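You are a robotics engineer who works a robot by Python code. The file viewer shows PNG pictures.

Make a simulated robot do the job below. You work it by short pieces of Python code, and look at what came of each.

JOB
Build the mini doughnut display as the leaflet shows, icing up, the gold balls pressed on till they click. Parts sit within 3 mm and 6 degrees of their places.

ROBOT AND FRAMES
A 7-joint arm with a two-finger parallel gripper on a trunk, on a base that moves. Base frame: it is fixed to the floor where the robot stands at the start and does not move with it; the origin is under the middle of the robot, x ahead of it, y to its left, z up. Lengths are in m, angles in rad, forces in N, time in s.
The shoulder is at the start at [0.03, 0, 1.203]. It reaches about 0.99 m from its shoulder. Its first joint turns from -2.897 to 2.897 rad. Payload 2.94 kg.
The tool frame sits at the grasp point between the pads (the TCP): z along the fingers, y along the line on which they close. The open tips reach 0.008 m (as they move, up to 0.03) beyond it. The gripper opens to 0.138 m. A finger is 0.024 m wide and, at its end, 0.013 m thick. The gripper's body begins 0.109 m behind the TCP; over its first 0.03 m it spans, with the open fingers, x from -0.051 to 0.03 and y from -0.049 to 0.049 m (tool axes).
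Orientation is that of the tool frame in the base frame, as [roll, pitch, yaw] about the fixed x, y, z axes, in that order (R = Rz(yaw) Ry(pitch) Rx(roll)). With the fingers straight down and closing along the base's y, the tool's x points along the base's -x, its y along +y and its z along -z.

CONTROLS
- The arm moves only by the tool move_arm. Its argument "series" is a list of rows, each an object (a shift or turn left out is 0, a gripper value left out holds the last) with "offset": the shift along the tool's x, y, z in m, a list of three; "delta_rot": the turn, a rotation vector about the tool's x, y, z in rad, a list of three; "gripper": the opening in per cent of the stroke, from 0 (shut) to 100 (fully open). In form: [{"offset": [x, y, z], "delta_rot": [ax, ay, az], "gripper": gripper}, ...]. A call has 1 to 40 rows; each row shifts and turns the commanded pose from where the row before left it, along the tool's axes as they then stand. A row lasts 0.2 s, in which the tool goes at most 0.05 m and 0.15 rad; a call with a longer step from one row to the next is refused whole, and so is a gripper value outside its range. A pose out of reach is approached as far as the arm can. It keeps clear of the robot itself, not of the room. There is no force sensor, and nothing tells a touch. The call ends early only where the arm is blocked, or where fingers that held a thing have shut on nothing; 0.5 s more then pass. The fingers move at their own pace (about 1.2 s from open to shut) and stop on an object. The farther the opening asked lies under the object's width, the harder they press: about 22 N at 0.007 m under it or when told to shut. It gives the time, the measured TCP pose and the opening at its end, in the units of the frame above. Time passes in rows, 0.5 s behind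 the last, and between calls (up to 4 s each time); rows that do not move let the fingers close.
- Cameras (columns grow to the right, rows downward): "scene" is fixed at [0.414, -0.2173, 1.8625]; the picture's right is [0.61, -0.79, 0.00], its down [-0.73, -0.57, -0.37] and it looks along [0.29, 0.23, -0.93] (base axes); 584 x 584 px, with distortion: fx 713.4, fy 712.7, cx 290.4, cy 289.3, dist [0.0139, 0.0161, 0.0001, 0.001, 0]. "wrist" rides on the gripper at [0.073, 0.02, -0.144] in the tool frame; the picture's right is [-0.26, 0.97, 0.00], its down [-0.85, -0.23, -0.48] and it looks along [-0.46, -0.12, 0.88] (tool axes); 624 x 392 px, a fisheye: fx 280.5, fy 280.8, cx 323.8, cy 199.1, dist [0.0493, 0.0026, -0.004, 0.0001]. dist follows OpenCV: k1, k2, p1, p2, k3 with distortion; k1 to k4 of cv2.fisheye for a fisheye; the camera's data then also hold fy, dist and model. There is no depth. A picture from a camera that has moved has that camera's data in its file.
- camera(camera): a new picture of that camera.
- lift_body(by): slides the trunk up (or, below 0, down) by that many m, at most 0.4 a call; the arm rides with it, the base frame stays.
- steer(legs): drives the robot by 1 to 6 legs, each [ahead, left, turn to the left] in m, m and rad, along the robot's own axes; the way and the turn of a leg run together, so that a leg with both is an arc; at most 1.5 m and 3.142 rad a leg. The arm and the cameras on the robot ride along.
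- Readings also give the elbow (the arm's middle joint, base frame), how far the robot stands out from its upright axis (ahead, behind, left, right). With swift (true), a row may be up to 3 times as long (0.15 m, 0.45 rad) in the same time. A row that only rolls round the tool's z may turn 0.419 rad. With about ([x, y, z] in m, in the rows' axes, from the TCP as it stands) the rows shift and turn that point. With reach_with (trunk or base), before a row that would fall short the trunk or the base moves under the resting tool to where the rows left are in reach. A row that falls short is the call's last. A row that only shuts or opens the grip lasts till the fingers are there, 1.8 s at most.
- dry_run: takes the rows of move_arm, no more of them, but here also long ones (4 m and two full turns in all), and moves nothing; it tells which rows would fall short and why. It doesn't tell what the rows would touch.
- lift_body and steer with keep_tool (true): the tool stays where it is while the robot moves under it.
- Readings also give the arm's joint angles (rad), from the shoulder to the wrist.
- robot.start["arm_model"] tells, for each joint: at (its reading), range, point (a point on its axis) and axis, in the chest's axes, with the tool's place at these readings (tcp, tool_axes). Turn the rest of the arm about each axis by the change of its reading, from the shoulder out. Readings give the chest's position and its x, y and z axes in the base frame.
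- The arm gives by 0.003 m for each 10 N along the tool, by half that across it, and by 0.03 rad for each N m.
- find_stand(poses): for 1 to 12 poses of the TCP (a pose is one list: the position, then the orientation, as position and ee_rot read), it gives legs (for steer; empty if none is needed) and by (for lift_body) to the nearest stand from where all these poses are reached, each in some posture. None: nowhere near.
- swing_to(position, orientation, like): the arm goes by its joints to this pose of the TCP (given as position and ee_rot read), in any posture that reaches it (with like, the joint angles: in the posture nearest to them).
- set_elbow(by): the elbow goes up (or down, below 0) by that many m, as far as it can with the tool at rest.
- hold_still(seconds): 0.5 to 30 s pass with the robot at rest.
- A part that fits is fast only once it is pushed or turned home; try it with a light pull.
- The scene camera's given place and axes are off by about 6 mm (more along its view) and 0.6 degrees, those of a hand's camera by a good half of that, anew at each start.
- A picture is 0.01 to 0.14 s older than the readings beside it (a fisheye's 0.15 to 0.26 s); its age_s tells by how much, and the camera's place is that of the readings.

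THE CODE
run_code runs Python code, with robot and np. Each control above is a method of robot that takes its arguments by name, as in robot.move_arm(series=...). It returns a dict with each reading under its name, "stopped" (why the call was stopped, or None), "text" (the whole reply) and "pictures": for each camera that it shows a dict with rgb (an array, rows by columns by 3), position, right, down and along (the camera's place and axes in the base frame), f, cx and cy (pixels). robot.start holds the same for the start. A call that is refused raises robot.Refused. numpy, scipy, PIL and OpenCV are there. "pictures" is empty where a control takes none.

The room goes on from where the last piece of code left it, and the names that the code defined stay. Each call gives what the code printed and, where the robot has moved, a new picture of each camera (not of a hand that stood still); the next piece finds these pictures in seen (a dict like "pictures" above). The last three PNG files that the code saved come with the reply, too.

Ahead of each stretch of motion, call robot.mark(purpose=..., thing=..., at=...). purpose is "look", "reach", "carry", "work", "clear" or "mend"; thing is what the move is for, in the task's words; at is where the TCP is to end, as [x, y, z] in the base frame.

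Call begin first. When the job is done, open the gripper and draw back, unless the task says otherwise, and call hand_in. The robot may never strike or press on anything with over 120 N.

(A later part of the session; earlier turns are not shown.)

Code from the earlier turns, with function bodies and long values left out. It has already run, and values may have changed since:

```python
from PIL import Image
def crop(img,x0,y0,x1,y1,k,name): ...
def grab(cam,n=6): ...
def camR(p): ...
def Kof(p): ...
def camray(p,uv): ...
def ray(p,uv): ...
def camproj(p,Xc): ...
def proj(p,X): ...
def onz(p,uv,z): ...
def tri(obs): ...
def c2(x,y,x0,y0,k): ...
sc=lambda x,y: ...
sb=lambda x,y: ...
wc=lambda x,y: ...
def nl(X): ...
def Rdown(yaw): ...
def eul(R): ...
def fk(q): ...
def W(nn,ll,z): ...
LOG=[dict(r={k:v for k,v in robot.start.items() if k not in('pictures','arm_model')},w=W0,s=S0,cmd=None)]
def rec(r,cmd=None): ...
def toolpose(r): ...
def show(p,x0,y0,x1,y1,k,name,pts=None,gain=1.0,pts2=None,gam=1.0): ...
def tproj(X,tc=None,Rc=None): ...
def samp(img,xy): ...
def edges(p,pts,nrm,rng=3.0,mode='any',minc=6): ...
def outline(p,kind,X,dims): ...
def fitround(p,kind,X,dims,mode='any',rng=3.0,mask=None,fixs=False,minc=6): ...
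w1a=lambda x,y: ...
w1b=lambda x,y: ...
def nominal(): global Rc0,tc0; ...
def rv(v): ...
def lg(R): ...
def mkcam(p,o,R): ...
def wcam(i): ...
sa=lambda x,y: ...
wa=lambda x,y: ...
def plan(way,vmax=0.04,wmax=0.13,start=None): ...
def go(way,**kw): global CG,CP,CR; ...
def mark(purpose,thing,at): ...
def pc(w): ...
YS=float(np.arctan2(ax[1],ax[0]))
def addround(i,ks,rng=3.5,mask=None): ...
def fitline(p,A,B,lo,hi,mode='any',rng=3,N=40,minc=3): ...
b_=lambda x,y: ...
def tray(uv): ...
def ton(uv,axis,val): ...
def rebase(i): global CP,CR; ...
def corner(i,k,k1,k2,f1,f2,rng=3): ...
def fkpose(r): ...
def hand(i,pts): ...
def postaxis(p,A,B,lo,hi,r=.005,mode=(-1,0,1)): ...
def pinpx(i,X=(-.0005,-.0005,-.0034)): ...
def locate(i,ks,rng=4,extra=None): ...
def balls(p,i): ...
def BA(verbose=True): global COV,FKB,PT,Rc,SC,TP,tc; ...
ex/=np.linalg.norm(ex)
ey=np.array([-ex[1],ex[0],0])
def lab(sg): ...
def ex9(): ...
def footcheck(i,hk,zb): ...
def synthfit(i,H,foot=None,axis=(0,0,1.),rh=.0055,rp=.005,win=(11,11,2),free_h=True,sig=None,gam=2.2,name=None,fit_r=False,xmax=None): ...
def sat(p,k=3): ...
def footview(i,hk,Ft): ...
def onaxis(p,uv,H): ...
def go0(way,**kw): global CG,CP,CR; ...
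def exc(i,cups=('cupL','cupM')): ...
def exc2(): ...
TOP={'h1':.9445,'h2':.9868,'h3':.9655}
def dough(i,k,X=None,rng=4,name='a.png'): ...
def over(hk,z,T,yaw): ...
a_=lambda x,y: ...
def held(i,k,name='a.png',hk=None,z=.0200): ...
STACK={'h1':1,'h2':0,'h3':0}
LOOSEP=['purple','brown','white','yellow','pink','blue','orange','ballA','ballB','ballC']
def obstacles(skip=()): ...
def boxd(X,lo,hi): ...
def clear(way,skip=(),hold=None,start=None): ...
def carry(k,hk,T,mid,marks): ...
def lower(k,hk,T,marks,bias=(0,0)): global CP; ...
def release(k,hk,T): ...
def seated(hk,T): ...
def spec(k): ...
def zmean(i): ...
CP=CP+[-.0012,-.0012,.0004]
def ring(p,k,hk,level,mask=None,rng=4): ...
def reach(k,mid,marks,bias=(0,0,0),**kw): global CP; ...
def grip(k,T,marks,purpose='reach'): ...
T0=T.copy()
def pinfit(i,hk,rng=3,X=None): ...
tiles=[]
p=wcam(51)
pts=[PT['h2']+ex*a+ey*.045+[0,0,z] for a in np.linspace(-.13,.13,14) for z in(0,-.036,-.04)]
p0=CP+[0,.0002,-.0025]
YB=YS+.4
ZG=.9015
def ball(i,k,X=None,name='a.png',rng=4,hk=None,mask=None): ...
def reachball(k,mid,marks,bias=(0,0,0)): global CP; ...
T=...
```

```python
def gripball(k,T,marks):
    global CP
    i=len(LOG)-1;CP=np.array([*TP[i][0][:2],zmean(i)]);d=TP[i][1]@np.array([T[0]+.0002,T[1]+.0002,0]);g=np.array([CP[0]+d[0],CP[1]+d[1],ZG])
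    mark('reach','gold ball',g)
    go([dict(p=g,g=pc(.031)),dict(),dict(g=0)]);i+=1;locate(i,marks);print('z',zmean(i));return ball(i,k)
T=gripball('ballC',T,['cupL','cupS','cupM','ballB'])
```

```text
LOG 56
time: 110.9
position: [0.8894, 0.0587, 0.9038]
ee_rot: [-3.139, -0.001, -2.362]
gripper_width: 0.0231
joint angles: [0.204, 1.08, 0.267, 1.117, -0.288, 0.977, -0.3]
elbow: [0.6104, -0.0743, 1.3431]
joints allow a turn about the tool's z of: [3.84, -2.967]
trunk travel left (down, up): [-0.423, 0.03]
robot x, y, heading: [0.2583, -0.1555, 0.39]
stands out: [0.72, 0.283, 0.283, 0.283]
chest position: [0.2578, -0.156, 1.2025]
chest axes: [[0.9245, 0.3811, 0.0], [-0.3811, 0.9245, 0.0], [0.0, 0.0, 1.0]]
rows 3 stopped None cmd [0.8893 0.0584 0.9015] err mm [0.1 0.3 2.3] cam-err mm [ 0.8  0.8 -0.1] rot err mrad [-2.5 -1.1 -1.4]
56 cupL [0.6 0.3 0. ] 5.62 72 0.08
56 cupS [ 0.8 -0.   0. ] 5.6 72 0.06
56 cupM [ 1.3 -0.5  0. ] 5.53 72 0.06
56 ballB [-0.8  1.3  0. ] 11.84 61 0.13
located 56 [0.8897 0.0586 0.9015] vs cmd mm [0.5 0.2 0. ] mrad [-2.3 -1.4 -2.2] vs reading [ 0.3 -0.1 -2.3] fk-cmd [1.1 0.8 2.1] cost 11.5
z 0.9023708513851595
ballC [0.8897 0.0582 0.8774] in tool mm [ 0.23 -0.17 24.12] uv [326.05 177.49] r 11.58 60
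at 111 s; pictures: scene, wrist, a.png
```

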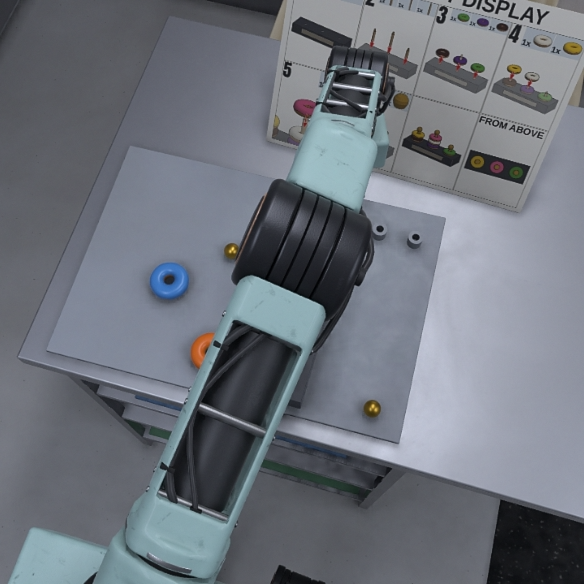

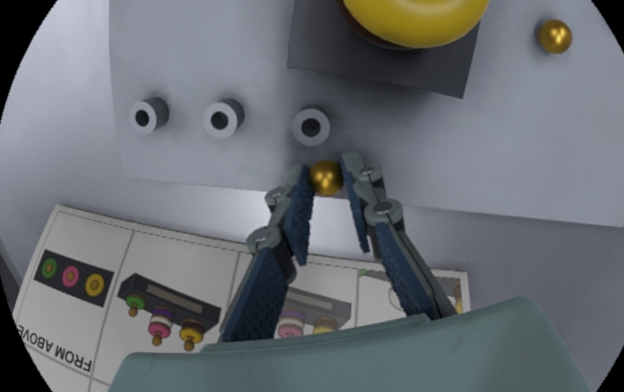

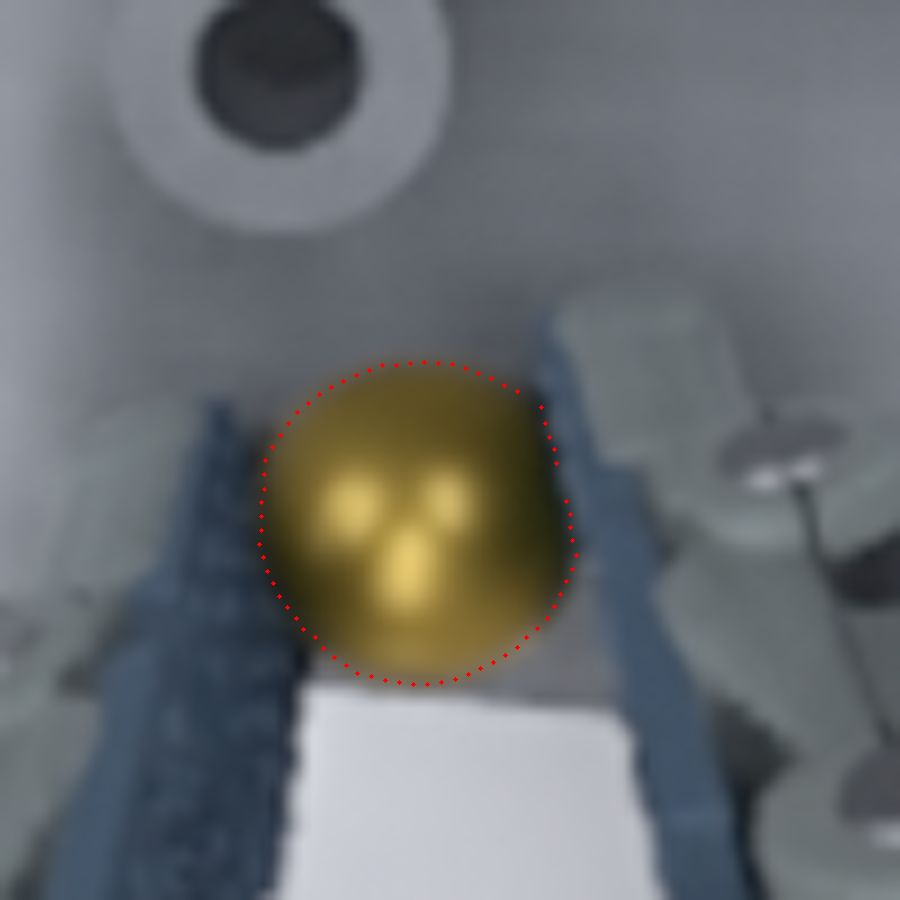

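```python
TB=T.copy();LOOSEP.remove('ballC')
def bpos(P,dz,T=None):
    """TCP place that puts the held ball's centre dz above the point P"""
    return np.array(P)+[0,0,dz]-Rdown(YB)@(TB if T is None else T)
PIN={k:np.array([*PT[k][:2],TOP[k]]) for k in TOP}
fw=-Rdown(YB)[:,0]
mark('carry','gold ball',bpos(PIN['h3'],0))
s1=bpos(PIN['h3'],.021)+fw*.013
way=[dict(p=CP+[0,0,.006]),dict(p=CP+[0,0,.02]),dict(p=CP+[-.004,-.001,.06],v=.025),dict(p=W(.80,-.282,1.003),v=.03),dict(p=s1,v=.025),dict(n=2)]
if clear(way,hold=.012)>.002:
    e=go(way);i=len(LOG)-1;locate(i,['ballB','blue','orange','cupM','cupS']);T=ball(i,'ballC',hand(i,TB)[0],hk='h3')
    f=pinfit(i,'h3');print('pin',((f['X']-PIN['h3'])*1e3).round(2),f['r'],f['n'])
```

```text
clearance mm {'h3': 11, 'cupL': 13}
LOG 57
time: 113.2
position: [0.7892, 0.039, 1.012]
ee_rot: [-3.139, -0.003, -2.362]
gripper_width: 0.0231
joint angles: [0.279, 0.656, 0.337, 1.607, -0.26, 0.922, -0.237]
elbow: [0.5249, -0.1046, 1.471]
joints allow a turn about the tool's z of: [4.189, -3.316]
trunk travel left (down, up): [-0.423, 0.03]
robot x, y, heading: [0.2583, -0.1555, 0.39]
stands out: [0.619, 0.283, 0.283, 0.283]
chest position: [0.2575, -0.1562, 1.2029]
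chest axes: [[0.9245, 0.3811, -0.0004], [-0.3811, 0.9245, 0.0001], [0.0004, 0.0001, 1.0]]
rows 11 stopped None cmd [0.7886 0.0411 1.0106] err mm [ 0.6 -2.1  1.4] cam-err mm [ 0.7 -0.7  1.4] rot err mrad [-4.   0.3 -1.4]
57 ballB [-0.9 -0.3  0. ] 11.63 72 0.06
57 blue [-1.3  0.2  0. ] 28.73 63 0.11
orange none
57 cupM [-0.3 -0.8  0. ] 5.2 72 0.06
57 cupS [-0.6 -0.7  0. ] 5.2 72 0.05
located 57 [0.7896 0.04   1.0113] vs cmd mm [ 1.  -1.1  0.7] mrad [-3.3 -1.3 -1.5] vs reading [ 0.4  1.  -0.7] fk-cmd [ 0.1 -1.5  1.2] cost 4.3
ballC [0.7897 0.0396 0.9872] in tool mm [ 0.18 -0.21 24.12] uv [326.01 177.56] r 11.56 39
pin [ 0.91 -0.57  0.  ] 0.003599525190063945 23
at 113 s; pictures: scene, wrist, a.png
```

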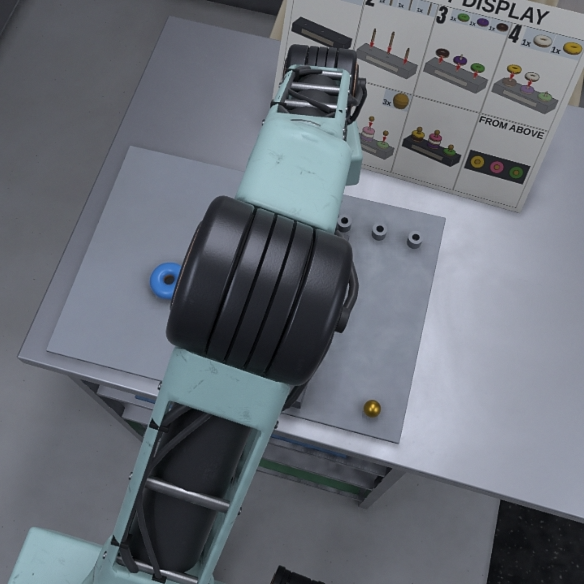

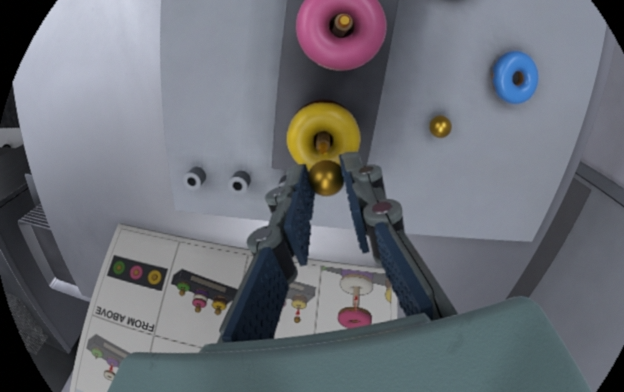

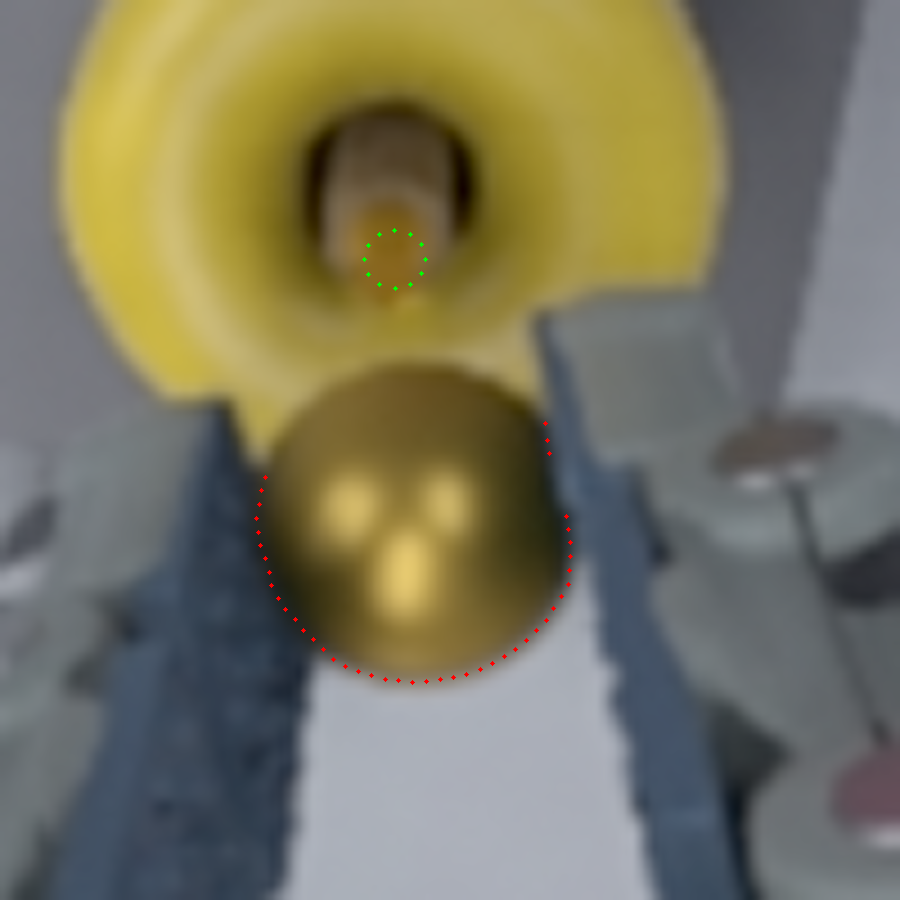

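```python
def pinview(i,hk,X=None,name='a.png'):
    p=wcam(i);X=PIN[hk] if X is None else X;q=proj(p,X)[0];x,y=int(q[0]),int(q[1]);tl=[]
    pts=np.vstack([outline(p,'circle',X,[.0024])[0][::6],outline(p,'circle',X-[0,0,.0085],[.00325])[0][::6]]);p2=outline(p,'circle',X-[0,0,.0085],[.005])[0][::5]
    F=p['f32']
    for im in(F,np.repeat((F[...,0]-F[...,1])[...,None]*5,3,2),np.repeat(F[...,2:]*4,3,2)):
        show({'f32':im,'rgb':None},x-13,y-19,x+14,y+11,16,name,pts,pts2=p2,gam=.7);tl.append(np.array(Image.open(name)))
    Image.fromarray(np.hstack(tl)).save(name)
pinview(57,'h3');pinview(57,'h2',name='b.png');pinview(45,'h3',name='c.png')
f=pinfit(57,'h2');print(((f['X']-PIN['h2'])*1e3).round(2),f['n']);PIN2=f['X']
ring(wcam(57),'pink','h2',2);ring(wcam(57),'yellow','h3',1,mask=lambda E:E[:,1]<152);
```

```text
Traceback (most recent call last):
  File "code75", line 9, in <module>
    pinview(57,'h3');pinview(57,'h2',name='b.png');pinview(45,'h3',name='c.png')
                     ~~~~~~~^^^^^^^^^^^^^^^^^^^^^^
  File "code75", line 7, in pinview
    show({'f32':im,'rgb':None},x-13,y-19,x+14,y+11,16,name,pts,pts2=p2,gam=.7);tl.append(np.array(Image.open(name)))
    ~~~~^^^^^^^^^^^^^^^^^^^^^^^^^^^^^^^^^^^^^^^^^^^^^^^^^^^^^^^^^^^^^^^^^^^^^^
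  File "code7", line 4, in show
    c=cv2.resize(img[y0:y1,x0:x1],None,fx=k,fy=k,interpolation=cv2.INTER_CUBIC)
cv2.error: OpenCV(4.12.0) /io/opencv/modules/imgproc/src/resize.cpp:4208: error: (-215:Assertion failed) !ssize.empty() in function 'resize'
at 113 s; pictures: a.png
```

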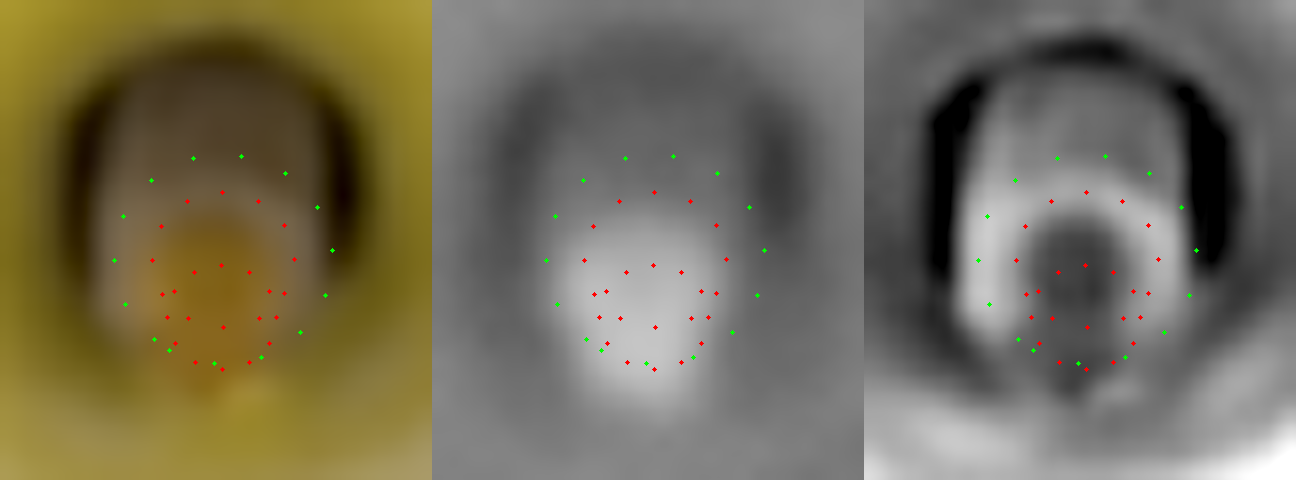

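```python
p=wcam(57);PIN['h3']=onz(p,proj(p,PIN['h3'])[0]+[-.65,.8],TOP['h3']);print((PIN['h3']-PT['h3'])*1e3)
f=pinfit(57,'h2');print('pin L',((f['X']-PIN['h2'])*1e3).round(2),f['n']);PIN['h2']=f['X']
ring(p,'pink','h2',2);ring(p,'yellow','h3',1,mask=lambda E:E[:,1]<152)
CP=TP[57][0].copy()
e=go([dict(p=bpos(PIN['h3'],.018)),dict(p=bpos(PIN['h3'],.0125),v=.003),dict(n=2)])
def ballstate(hk,marks,k='ballC'):
    i=len(LOG)-1;locate(i,marks);X=hand(i,TB)[0]
    print('ball(by grip) - pin mm',((X-PIN[hk])*1e3).round(2),'chest tilt',LOG[i]['r']['chest axes'][0][2],'zmean-cmd',round((zmean(i)-CP[2])*1e3,1))
    return ball(i,k,X,hk=hk)
M3=['ballB','blue','orange','cupM','cupS']
T=ballstate('h3',M3)
```

```text
[ 0.7435 -0.1057 58.9665]
pin L [0.37 0.52 0.  ] 72
pink off mm [1.2 0.4] r 28.9 46
yellow off mm [ 0.3 -0.4] r 28.7 42
LOG 58
time: 114.3
position: [0.7807, 0.0324, 1.002]
ee_rot: [-3.139, -0.001, -2.362]
gripper_width: 0.0231
joint angles: [0.29, 0.648, 0.332, 1.658, -0.262, 0.878, -0.241]
elbow: [0.528, -0.1085, 1.4725]
joints allow a turn about the tool's z of: [4.189, -3.316]
trunk travel left (down, up): [-0.423, 0.03]
robot x, y, heading: [0.2583, -0.1555, 0.39]
stands out: [0.609, 0.283, 0.283, 0.283]
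chest position: [0.2571, -0.1563, 1.2029]
chest axes: [[0.9245, 0.3811, 0.0], [-0.3811, 0.9245, 0.0], [0.0, 0.0, 1.0]]
rows 5 stopped None cmd [0.7801 0.0318 1.0021] err mm [ 0.6  0.6 -0.1] cam-err mm [ 0.1  0.8 -1. ] rot err mrad [-2.5 -1.1 -1.4]
58 ballB [-0.1  0.3  0. ] 11.67 72 0.08
58 blue [-0.1  0.3  0. ] 28.61 66 0.12
58 orange [ 0.8 -0.6  0. ] 28.9 14 0.03
58 cupM [0.7 0.2 0. ] 5.18 72 0.04
58 cupS [0.5 0.3 0. ] 5.18 72 0.04
located 58 [0.7802 0.0317 1.0009] vs cmd mm [ 0.1 -0.1 -1.2] mrad [-1.9 -1.4 -2.3] vs reading [-0.5 -0.7 -1.1] fk-cmd [ 0.  -0.3 -1. ] cost 3.2
ball(by grip) - pin mm [ 0.14 -0.13 11.32] chest tilt 0.0 zmean-cmd -0.9
ballC [0.7802 0.0314 0.9768] in tool mm [ 0.23 -0.16 24.12] uv [326.07 177.47] r 11.6 41
at 114 s; pictures: scene, wrist, a.png
```

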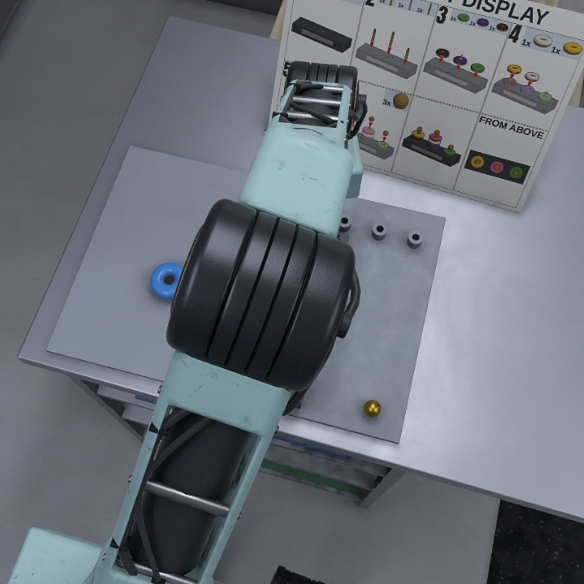

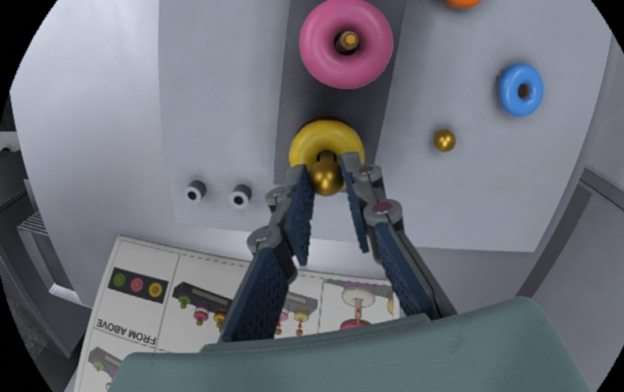

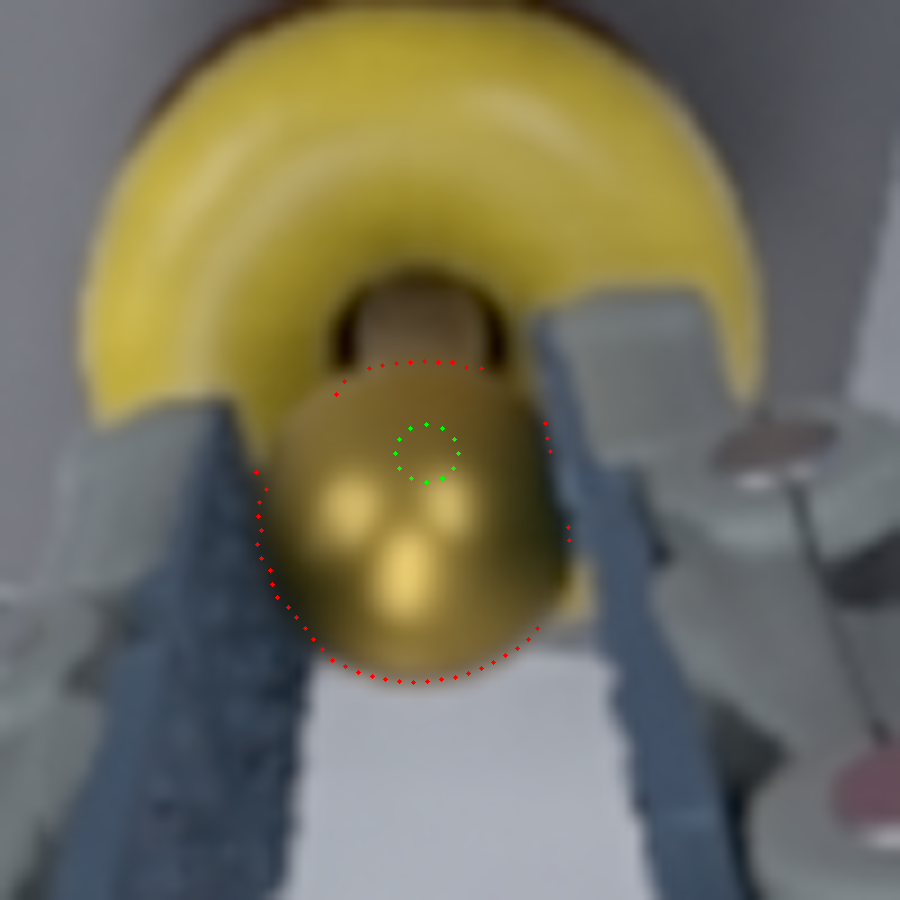

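```python
mark('work','gold ball',bpos(PIN['h3'],0))
e=go([dict(p=CP+[-.0001,.0001,-.0065],v=.0022),dict(n=2)]);T=ballstate('h3',M3)
```

```text
LOG 59
time: 115.4
position: [0.7806, 0.0314, 0.9946]
ee_rot: [-3.139, -0.001, -2.362]
gripper_width: 0.0231
joint angles: [0.286, 0.66, 0.328, 1.662, -0.267, 0.864, -0.237]
elbow: [0.5307, -0.1067, 1.4677]
joints allow a turn about the tool's z of: [4.189, -3.316]
trunk travel left (down, up): [-0.423, 0.03]
robot x, y, heading: [0.2583, -0.1555, 0.39]
stands out: [0.608, 0.283, 0.283, 0.283]
chest position: [0.2571, -0.1563, 1.2029]
chest axes: [[0.9245, 0.3811, 0.0], [-0.3811, 0.9245, 0.0], [0.0, 0.0, 1.0]]
rows 5 stopped None cmd [0.78   0.0319 0.9956] err mm [ 0.6 -0.5 -1. ] cam-err mm [ 0.7  0.4 -2.3] rot err mrad [-2.5 -1.1 -1.4]
59 ballB [-0.2 -0.4  0. ] 11.64 69 0.09
59 blue [ 0.  -0.5  0. ] 28.55 66 0.13
59 orange [ 0.8 -1.2  0. ] 29.03 13 0.04
59 cupM [ 0.2 -0.2  0. ] 5.23 72 0.04
59 cupS [-0.  -0.2  0. ] 5.21 72 0.05
located 59 [0.7804 0.0319 0.9938] vs cmd mm [ 0.4 -0.  -1.8] mrad [-2.6 -0.8 -2.1] vs reading [-0.2  0.5 -0.8] fk-cmd [-0.5 -0.2 -2. ] cost 3.4
ball(by grip) - pin mm [0.29 0.03 4.2 ] chest tilt 0.0 zmean-cmd -1.8
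ballC [0.7804 0.0316 0.9697] in tool mm [ 0.23 -0.15 24.12] uv [326.08 177.47] r 11.66 32
at 115 s; pictures: scene, wrist, a.png
```

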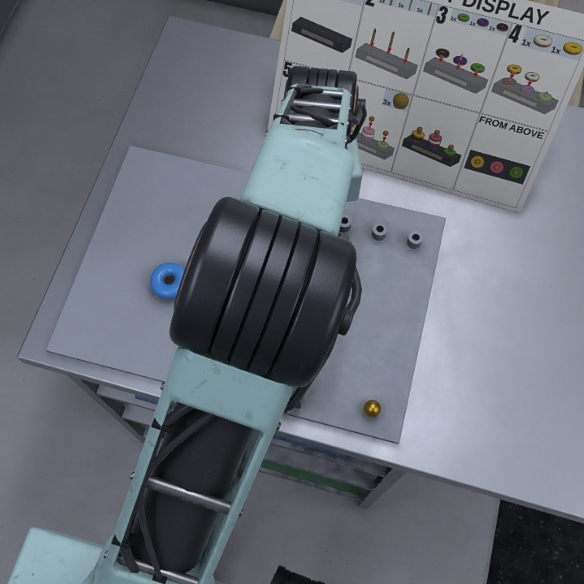

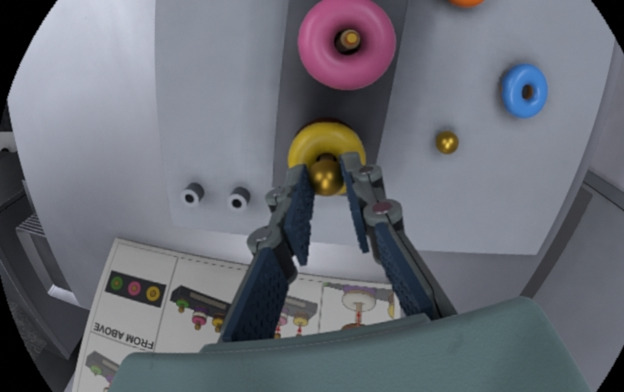

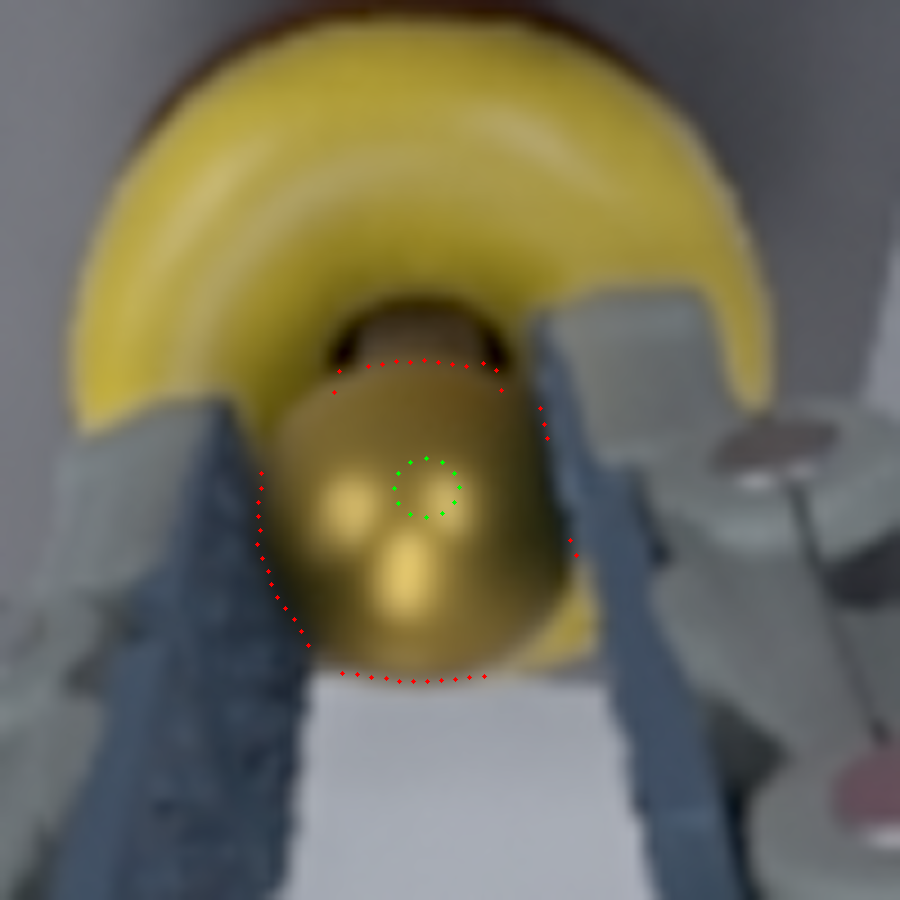

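```python
e=go([dict(p=CP+[-.0002,0,-.008],v=.002),dict(n=2)]);T=ballstate('h3',M3)
```

```text
LOG 60
time: 116.9
position: [0.7804, 0.0322, 0.9914]
ee_rot: [-3.136, 0.004, -2.362]
gripper_width: 0.0231
joint angles: [0.283, 0.667, 0.325, 1.663, -0.271, 0.852, -0.234]
elbow: [0.5306, -0.107, 1.4656]
joints allow a turn about the tool's z of: [4.189, -3.316]
trunk travel left (down, up): [-0.423, 0.03]
robot x, y, heading: [0.2583, -0.1555, 0.39]
stands out: [0.608, 0.283, 0.283, 0.283]
chest position: [0.2564, -0.1556, 1.2028]
chest axes: [[0.9245, 0.3811, 0.0009], [-0.3811, 0.9245, 0.0], [-0.0008, -0.0003, 1.0]]
rows 7 stopped None cmd [0.7798 0.0319 0.9876] err mm [0.6 0.3 3.8] cam-err mm [0.8 0.5 3.1] rot err mrad [-1.2 -6.8 -1.4]
60 ballB [-0.1  0.5  0. ] 11.63 72 0.05
60 blue [-0.1  0.4  0. ] 28.63 65 0.13
orange none
60 cupM [ 0.8 -0.   0. ] 5.27 72 0.06
60 cupS [0.5 0.2 0. ] 5.29 72 0.05
located 60 [0.7806 0.0323 0.9902] vs cmd mm [0.8 0.4 2.6] mrad [-1.4 -6.6 -1.3] vs reading [ 0.2  0.1 -1.2] fk-cmd [0.4 1.2 2.3] cost 6.3
ball(by grip) - pin mm [0.67 0.49 0.57] chest tilt 0.0009 zmean-cmd 2.9
ballC [0.7811 0.0326 0.9661] in tool mm [-0.39  0.04 24.12] uv [326.61 178.24] r 12.01 33
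at 117 s; pictures: scene, wrist, a.png
```

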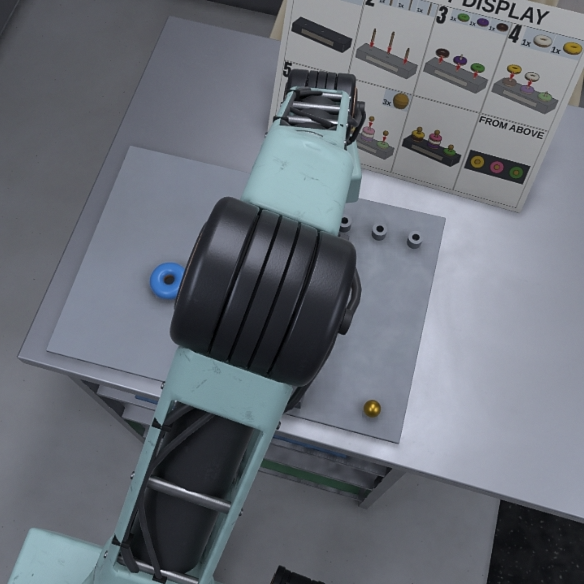

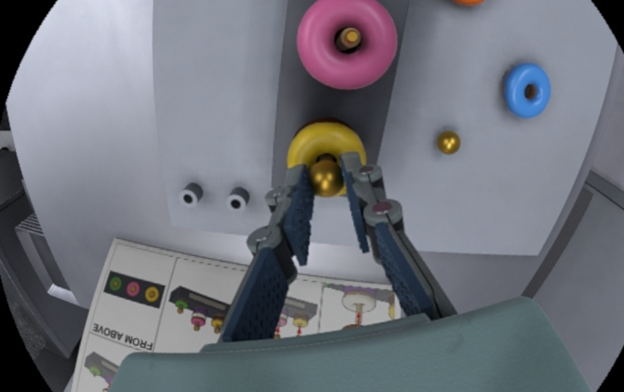

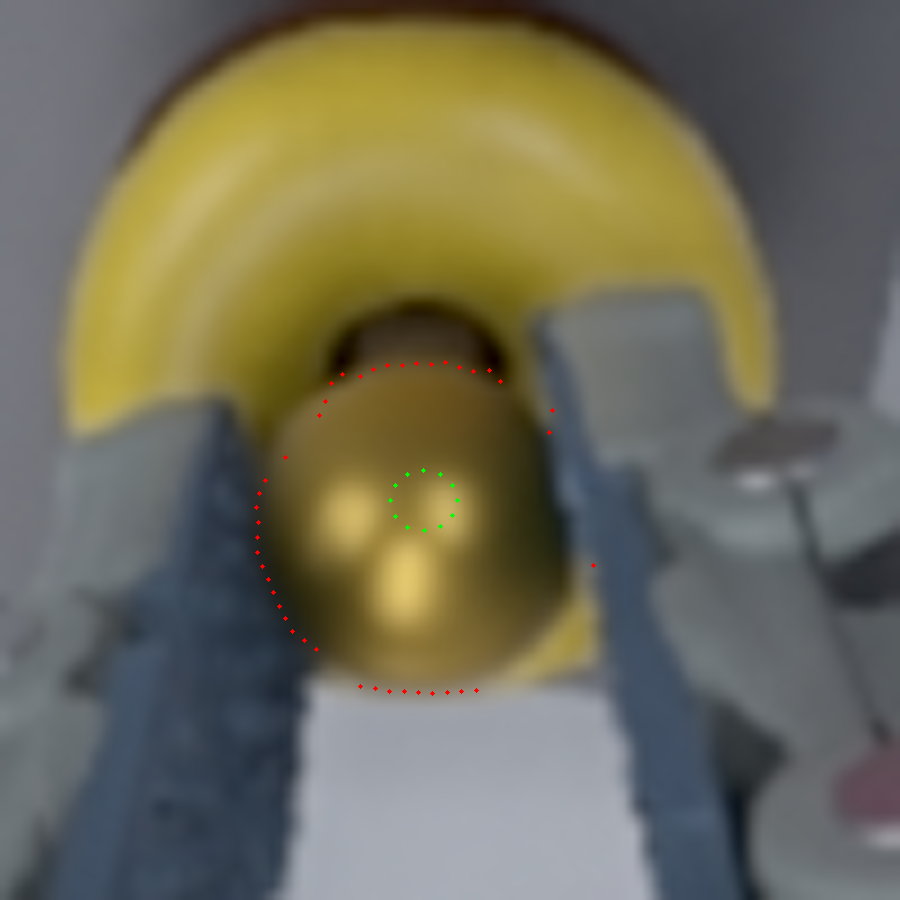

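```python
e=go([dict(p=CP+[-.0003,-.0002,-.003],v=.0015),dict(n=2)]);T=ballstate('h3',M3)
def glint(i):
    F=LOG[i]['w']['f32'][168:200,310:342].mean(2);w=np.clip(F-.62*F.max(),0,None)*(np.hypot(*(np.mgrid[168:200,310:342]-np.array([180,326])[:,None,None]))<13);yy,xx=np.mgrid[168:200,310:342];return np.array([(w*xx).sum(),(w*yy).sum()])/w.sum()
print([glint(j).round(2) for j in range(57,len(LOG))])
```

```text
LOG 61
time: 118.0
position: [0.7809, 0.0338, 0.9884]
ee_rot: [-3.136, 0.006, -2.362]
gripper_width: 0.0231
joint angles: [0.281, 0.668, 0.323, 1.663, -0.271, 0.846, -0.232]
elbow: [0.5311, -0.1075, 1.4658]
joints allow a turn about the tool's z of: [4.189, -3.316]
trunk travel left (down, up): [-0.423, 0.03]
robot x, y, heading: [0.2583, -0.1555, 0.39]
stands out: [0.609, 0.283, 0.283, 0.283]
chest position: [0.2564, -0.1556, 1.2028]
chest axes: [[0.9245, 0.3811, 0.0009], [-0.3811, 0.9245, 0.0], [-0.0008, -0.0003, 1.0]]
rows 5 stopped None cmd [0.7795 0.0317 0.9846] err mm [1.4 2.1 3.8] cam-err mm [0.3 1.7 4.5] rot err mrad [ 0.2 -8.2 -1.4]
61 ballB [0.2 1.3 0. ] 11.67 72 0.08
61 blue [0.1 1.4 0. ] 28.62 66 0.15
orange none
61 cupM [0.8 0.9 0. ] 5.22 72 0.07
61 cupS [0.7 1.  0. ] 5.23 72 0.06
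located 61 [0.7808 0.0328 0.9886] vs cmd mm [1.3 1.1 4. ] mrad [-0.4 -8.  -1.7] vs reading [-0.1 -1.   0.2] fk-cmd [1.9 2.2 4.6] cost 4.7
ball(by grip) - pin mm [ 0.86  0.98 -1.04] chest tilt 0.0009 zmean-cmd 4.3
ballC [0.7819 0.0333 0.9645] in tool mm [-0.97 -0.31 24.13] uv [326.32 179.15] r 11.92 36
[array([323.91, 180.18]), array([324.03, 180.2 ]), array([324.04, 180.1 ]), array([323.88, 181.09]), array([323.91, 182.35])]
at 118 s; pictures: scene, wrist, a.png
```

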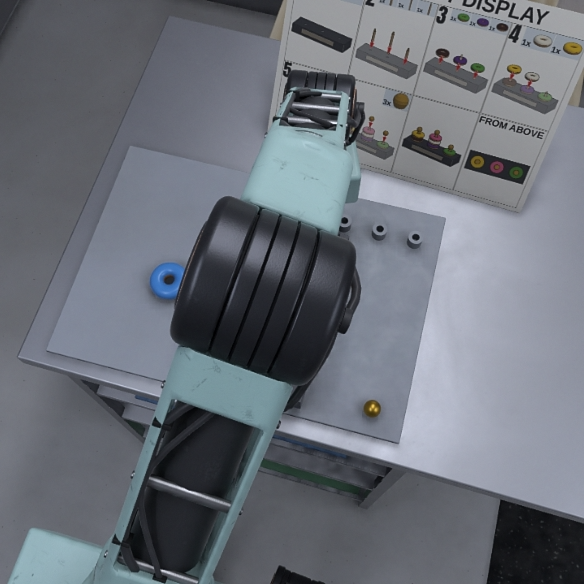

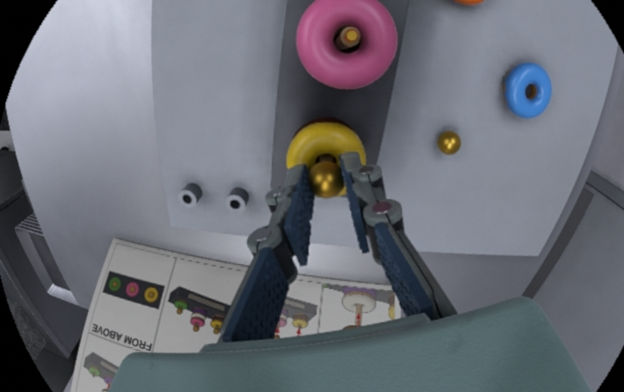

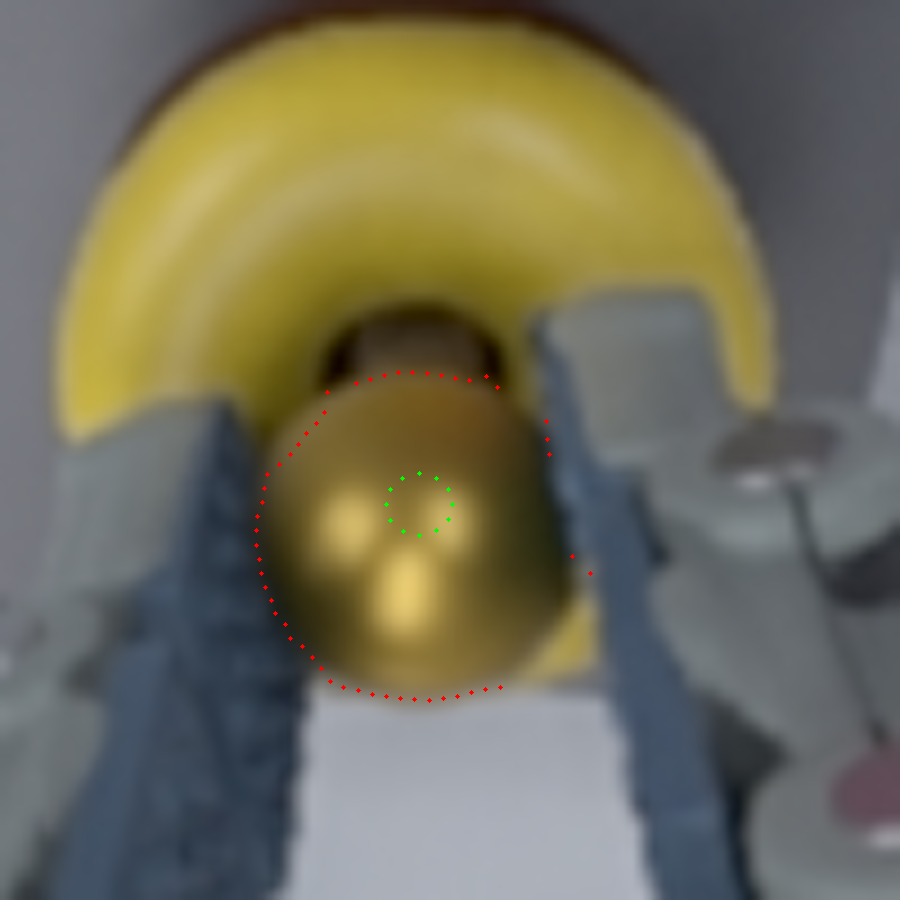

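```python
PSEAT=CP+[0,0,.0056]
e=go([dict(p=CP+[0,0,.0092],v=.003),dict(n=2)]);T=ballstate('h3',M3);print(glint(len(LOG)-1))
```

```text
LOG 62
time: 119.3
position: [0.7799, 0.0315, 0.9934]
ee_rot: [-3.139, -0.001, -2.362]
gripper_width: 0.0231
joint angles: [0.284, 0.661, 0.326, 1.662, -0.265, 0.86, -0.237]
elbow: [0.5283, -0.1101, 1.4681]
joints allow a turn about the tool's z of: [4.189, -3.316]
trunk travel left (down, up): [-0.423, 0.03]
robot x, y, heading: [0.2583, -0.1555, 0.39]
stands out: [0.608, 0.283, 0.283, 0.283]
chest position: [0.2585, -0.1561, 1.2026]
chest axes: [[0.9245, 0.3811, -0.0001], [-0.3811, 0.9245, 0.0], [0.0001, 0.0, 1.0]]
rows 6 stopped None cmd [0.7795 0.0317 0.9938] err mm [ 0.4 -0.2 -0.4] cam-err mm [-0.4  1.6 -0.1] rot err mrad [-2.5 -1.1 -1.4]
62 ballB [-0.1  0.8  0. ] 11.66 67 0.07
62 blue [-0.2  0.8  0. ] 28.65 65 0.16
62 orange [ 0.1 -0.4  0. ] 29.47 13 0.04
62 cupM [1.  0.5 0. ] 5.28 72 0.04
62 cupS [0.6 0.5 0. ] 5.24 72 0.06
located 62 [0.78   0.0319 0.9926] vs cmd mm [ 0.5  0.1 -1.3] mrad [-2.1 -1.4 -2.3] vs reading [ 0.1  0.4 -0.8] fk-cmd [ 1.9  1.1 -1.2] cost 6.5
ball(by grip) - pin mm [-0.11 -0.02  2.95] chest tilt -0.0001 zmean-cmd -0.9
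ballC [0.781  0.0322 0.9684] in tool mm [-0.99 -0.42 24.12] uv [326.16 179.21] r 11.84 38
[323.9096 182.2558]
at 119 s; pictures: scene, wrist, a.png
```

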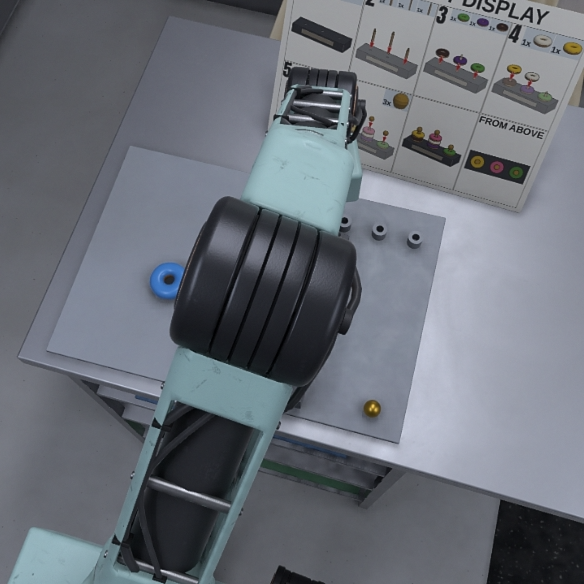

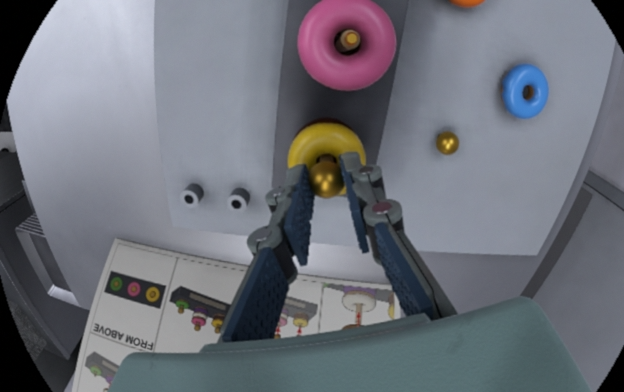

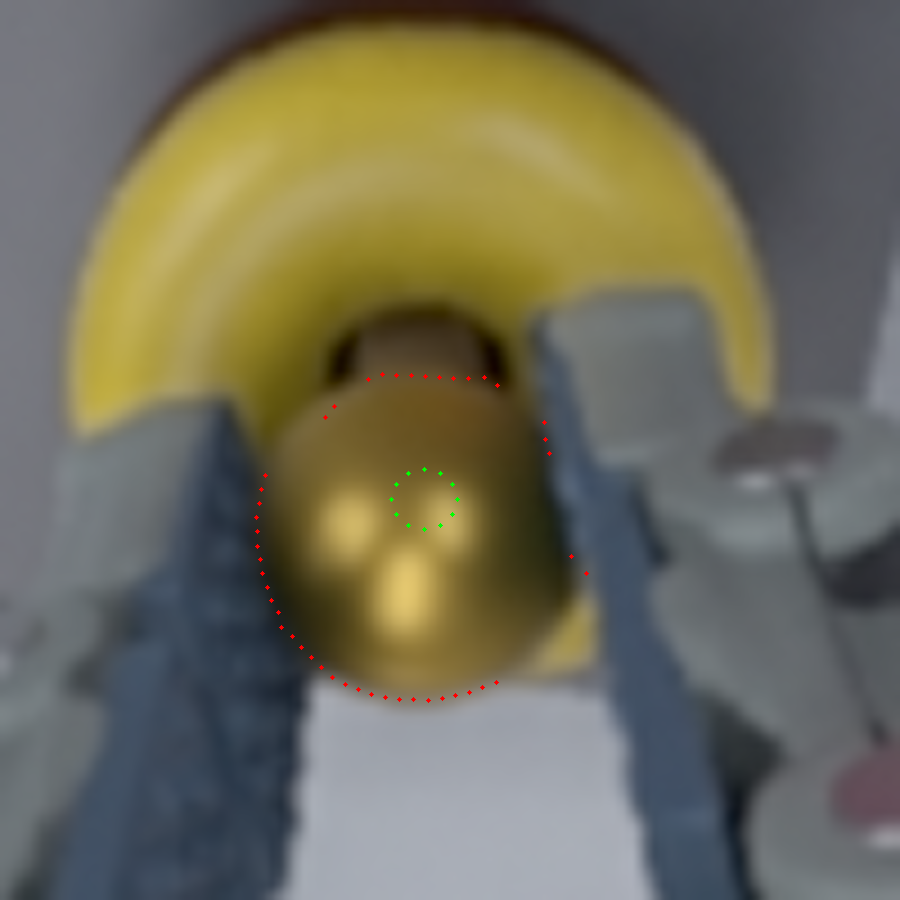

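```python
e=go([dict(p=CP+[0,0,.011],v=.004),dict(n=2)]);T=ballstate('h3',M3);print(glint(len(LOG)-1))
pinview(len(LOG)-1,'h3',name='b.png')
```

```text
LOG 63
time: 120.4
position: [0.7805, 0.0331, 1.0043]
ee_rot: [-3.139, -0.001, -2.362]
gripper_width: 0.0231
joint angles: [0.288, 0.641, 0.33, 1.66, -0.258, 0.881, -0.241]
elbow: [0.5235, -0.1056, 1.4743]
joints allow a turn about the tool's z of: [4.189, -3.316]
trunk travel left (down, up): [-0.423, 0.03]
robot x, y, heading: [0.2583, -0.1555, 0.39]
stands out: [0.608, 0.283, 0.283, 0.283]
chest position: [0.2585, -0.1561, 1.2026]
chest axes: [[0.9245, 0.3811, -0.0001], [-0.3811, 0.9245, 0.0], [0.0001, 0.0, 1.0]]
rows 5 stopped None cmd [0.7795 0.0317 1.0048] err mm [ 1.   1.4 -0.5] cam-err mm [ 0.6  1.  -0.7] rot err mrad [-2.5 -1.1 -1.4]
63 ballB [0.2 0.7 0. ] 11.59 70 0.06
63 blue [0.4 0.5 0. ] 28.56 68 0.13
63 orange [ 0.9 -0.3  0. ] 29.23 15 0.03
63 cupM [0.7 0.9 0. ] 5.15 72 0.04
63 cupS [0.4 0.8 0. ] 5.2 72 0.08
located 63 [0.78   0.0317 1.0039] vs cmd mm [ 0.5 -0.  -0.9] mrad [-2.6 -2.2 -2.5] vs reading [-0.5 -1.4 -0.4] fk-cmd [ 1.3  0.1 -1.2] cost 6.2
ball(by grip) - pin mm [-0.07 -0.18 14.27] chest tilt -0.0001 zmean-cmd -0.9
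ballC [0.7811 0.032  0.9798] in tool mm [-0.97 -0.45 24.12] uv [326.12 179.2 ] r 11.84 40
[323.8394 182.4097]
at 120 s; pictures: scene, wrist, a.png, b.png
```

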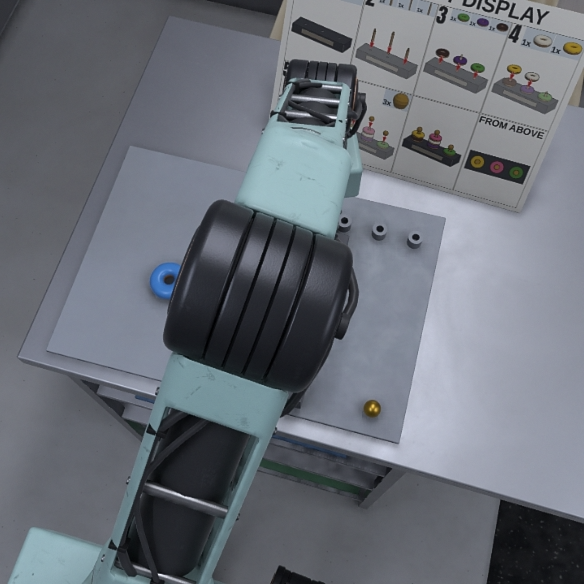

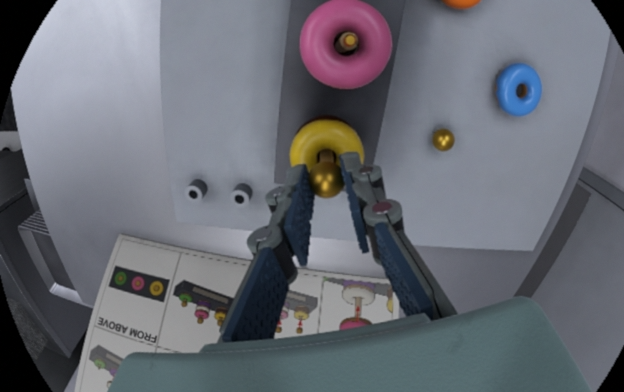

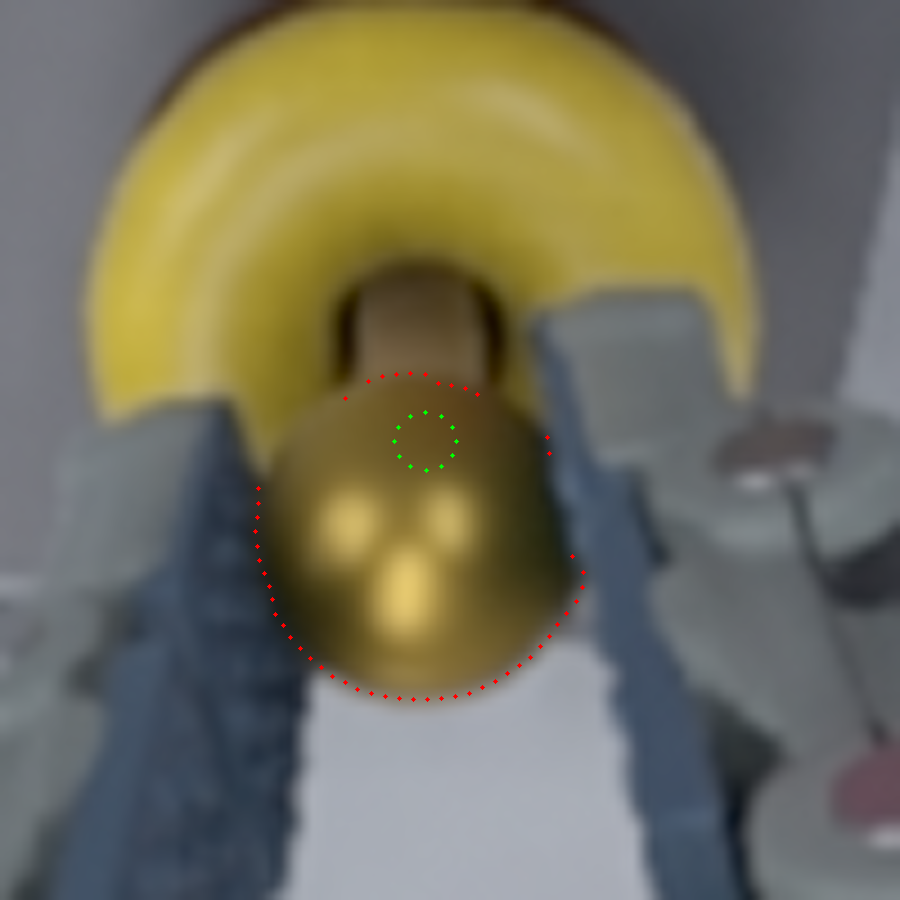

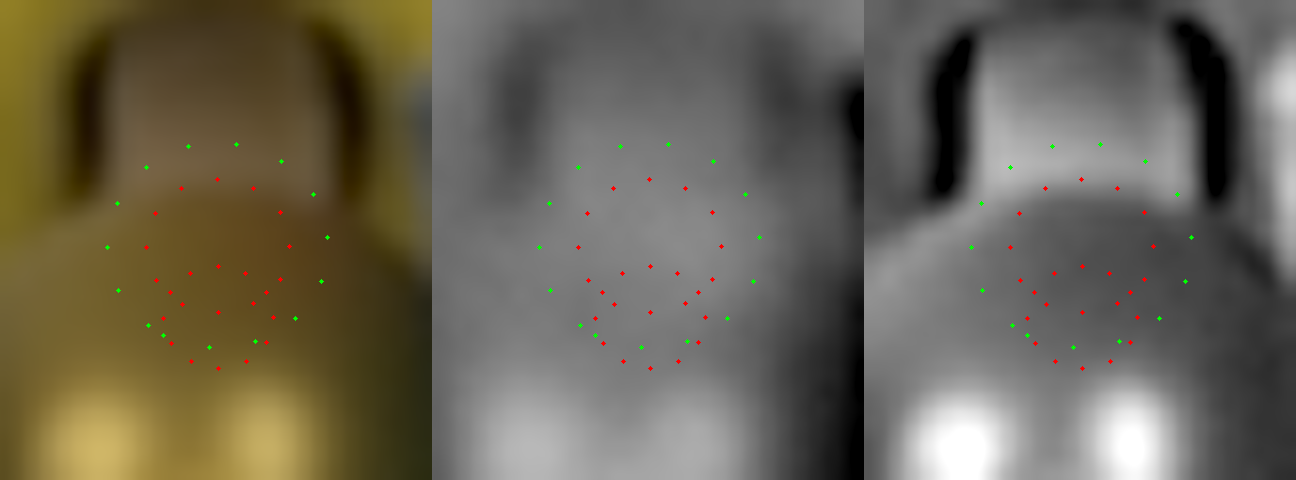

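```python
def prof(i,hk):
    p=wcam(i);d=(p['position']-PIN[hk])*[1,1,0];d/=np.linalg.norm(d);s_=np.array([-d[1],d[0],0])
    zs=np.arange(-.026,.0041,.0015)
    v=np.mean([samp(p['f32'],proj(p,PIN[hk]+d*np.sqrt(.005**2-a*a)+s_*a+np.outer(zs,[0,0,1]))) for a in(-.0012,0,.0012)],0)
    return zs,v
print('z   ',' '.join('%5.1f'%(z*1e3) for z in prof(57,'h3')[0]))
for ch in(0,2):
    for i in(57,58,59,62,63): print(i,'RGB'[ch],' '.join('%5.0f'%x for x in prof(i,'h3')[1][:,ch]))
tl=[]
for i in(57,58,63):
    p=wcam(i);q=proj(p,PIN['h3'])[0];x,y=int(round(q[0])),int(round(q[1]));show(p,x-13,y-22,x+14,y+8,16,'a.png',gain=1.8);tl.append(np.array(Image.open('a.png')))
Image.fromarray(np.hstack(tl)).save('a.png')
```

```text
z    -26.0 -24.5 -23.0 -21.5 -20.0 -18.5 -17.0 -15.5 -14.0 -12.5 -11.0  -9.5  -8.0  -6.5  -5.0  -3.5  -2.0  -0.5   1.0   2.5   4.0
57 R    35    38    40    43    46    48    49    50    51    52    54    57    62    68    74    77    78    78    80    84    89
58 R    34    37    41    44    46    48    51    55    59    64    68    71    75    77    78    79    78    78    77    78    77
59 R    28    31    35    40    43    47    54    62    69    72    73    73    72    72    72    72    73    73    74    76    81
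62 R    30    34    38    42    45    49    54    61    68    72    73    73    73    72    71    71    70    70    70    72    75
63 R    38    40    42    45    47    49    51    55    59    63    67    71    74    77    77    74    69    66    66    67    67
57 B     8    12    15    17    18    19    20    20    20    20    21    24    28    32    34    34    28    22    16    12    10
58 B     8    12    14    16    18    19    21    23    26    28    28    26    24    21    18    17    16    16    16    17    17
59 B     6     9    13    16    17    18    20    21    21    18    16    15    14    14    15    15    16    17    17    18    20
62 B     6    10    14    17    19    20    21    22    21    19    16    14    13    12    13    14    14    14    15    16    17
63 B    10    12    14    16    16    17    18    20    23    25    28    30    32    34    32    27    19    15    14    14    13
at 120 s; pictures: a.png
```

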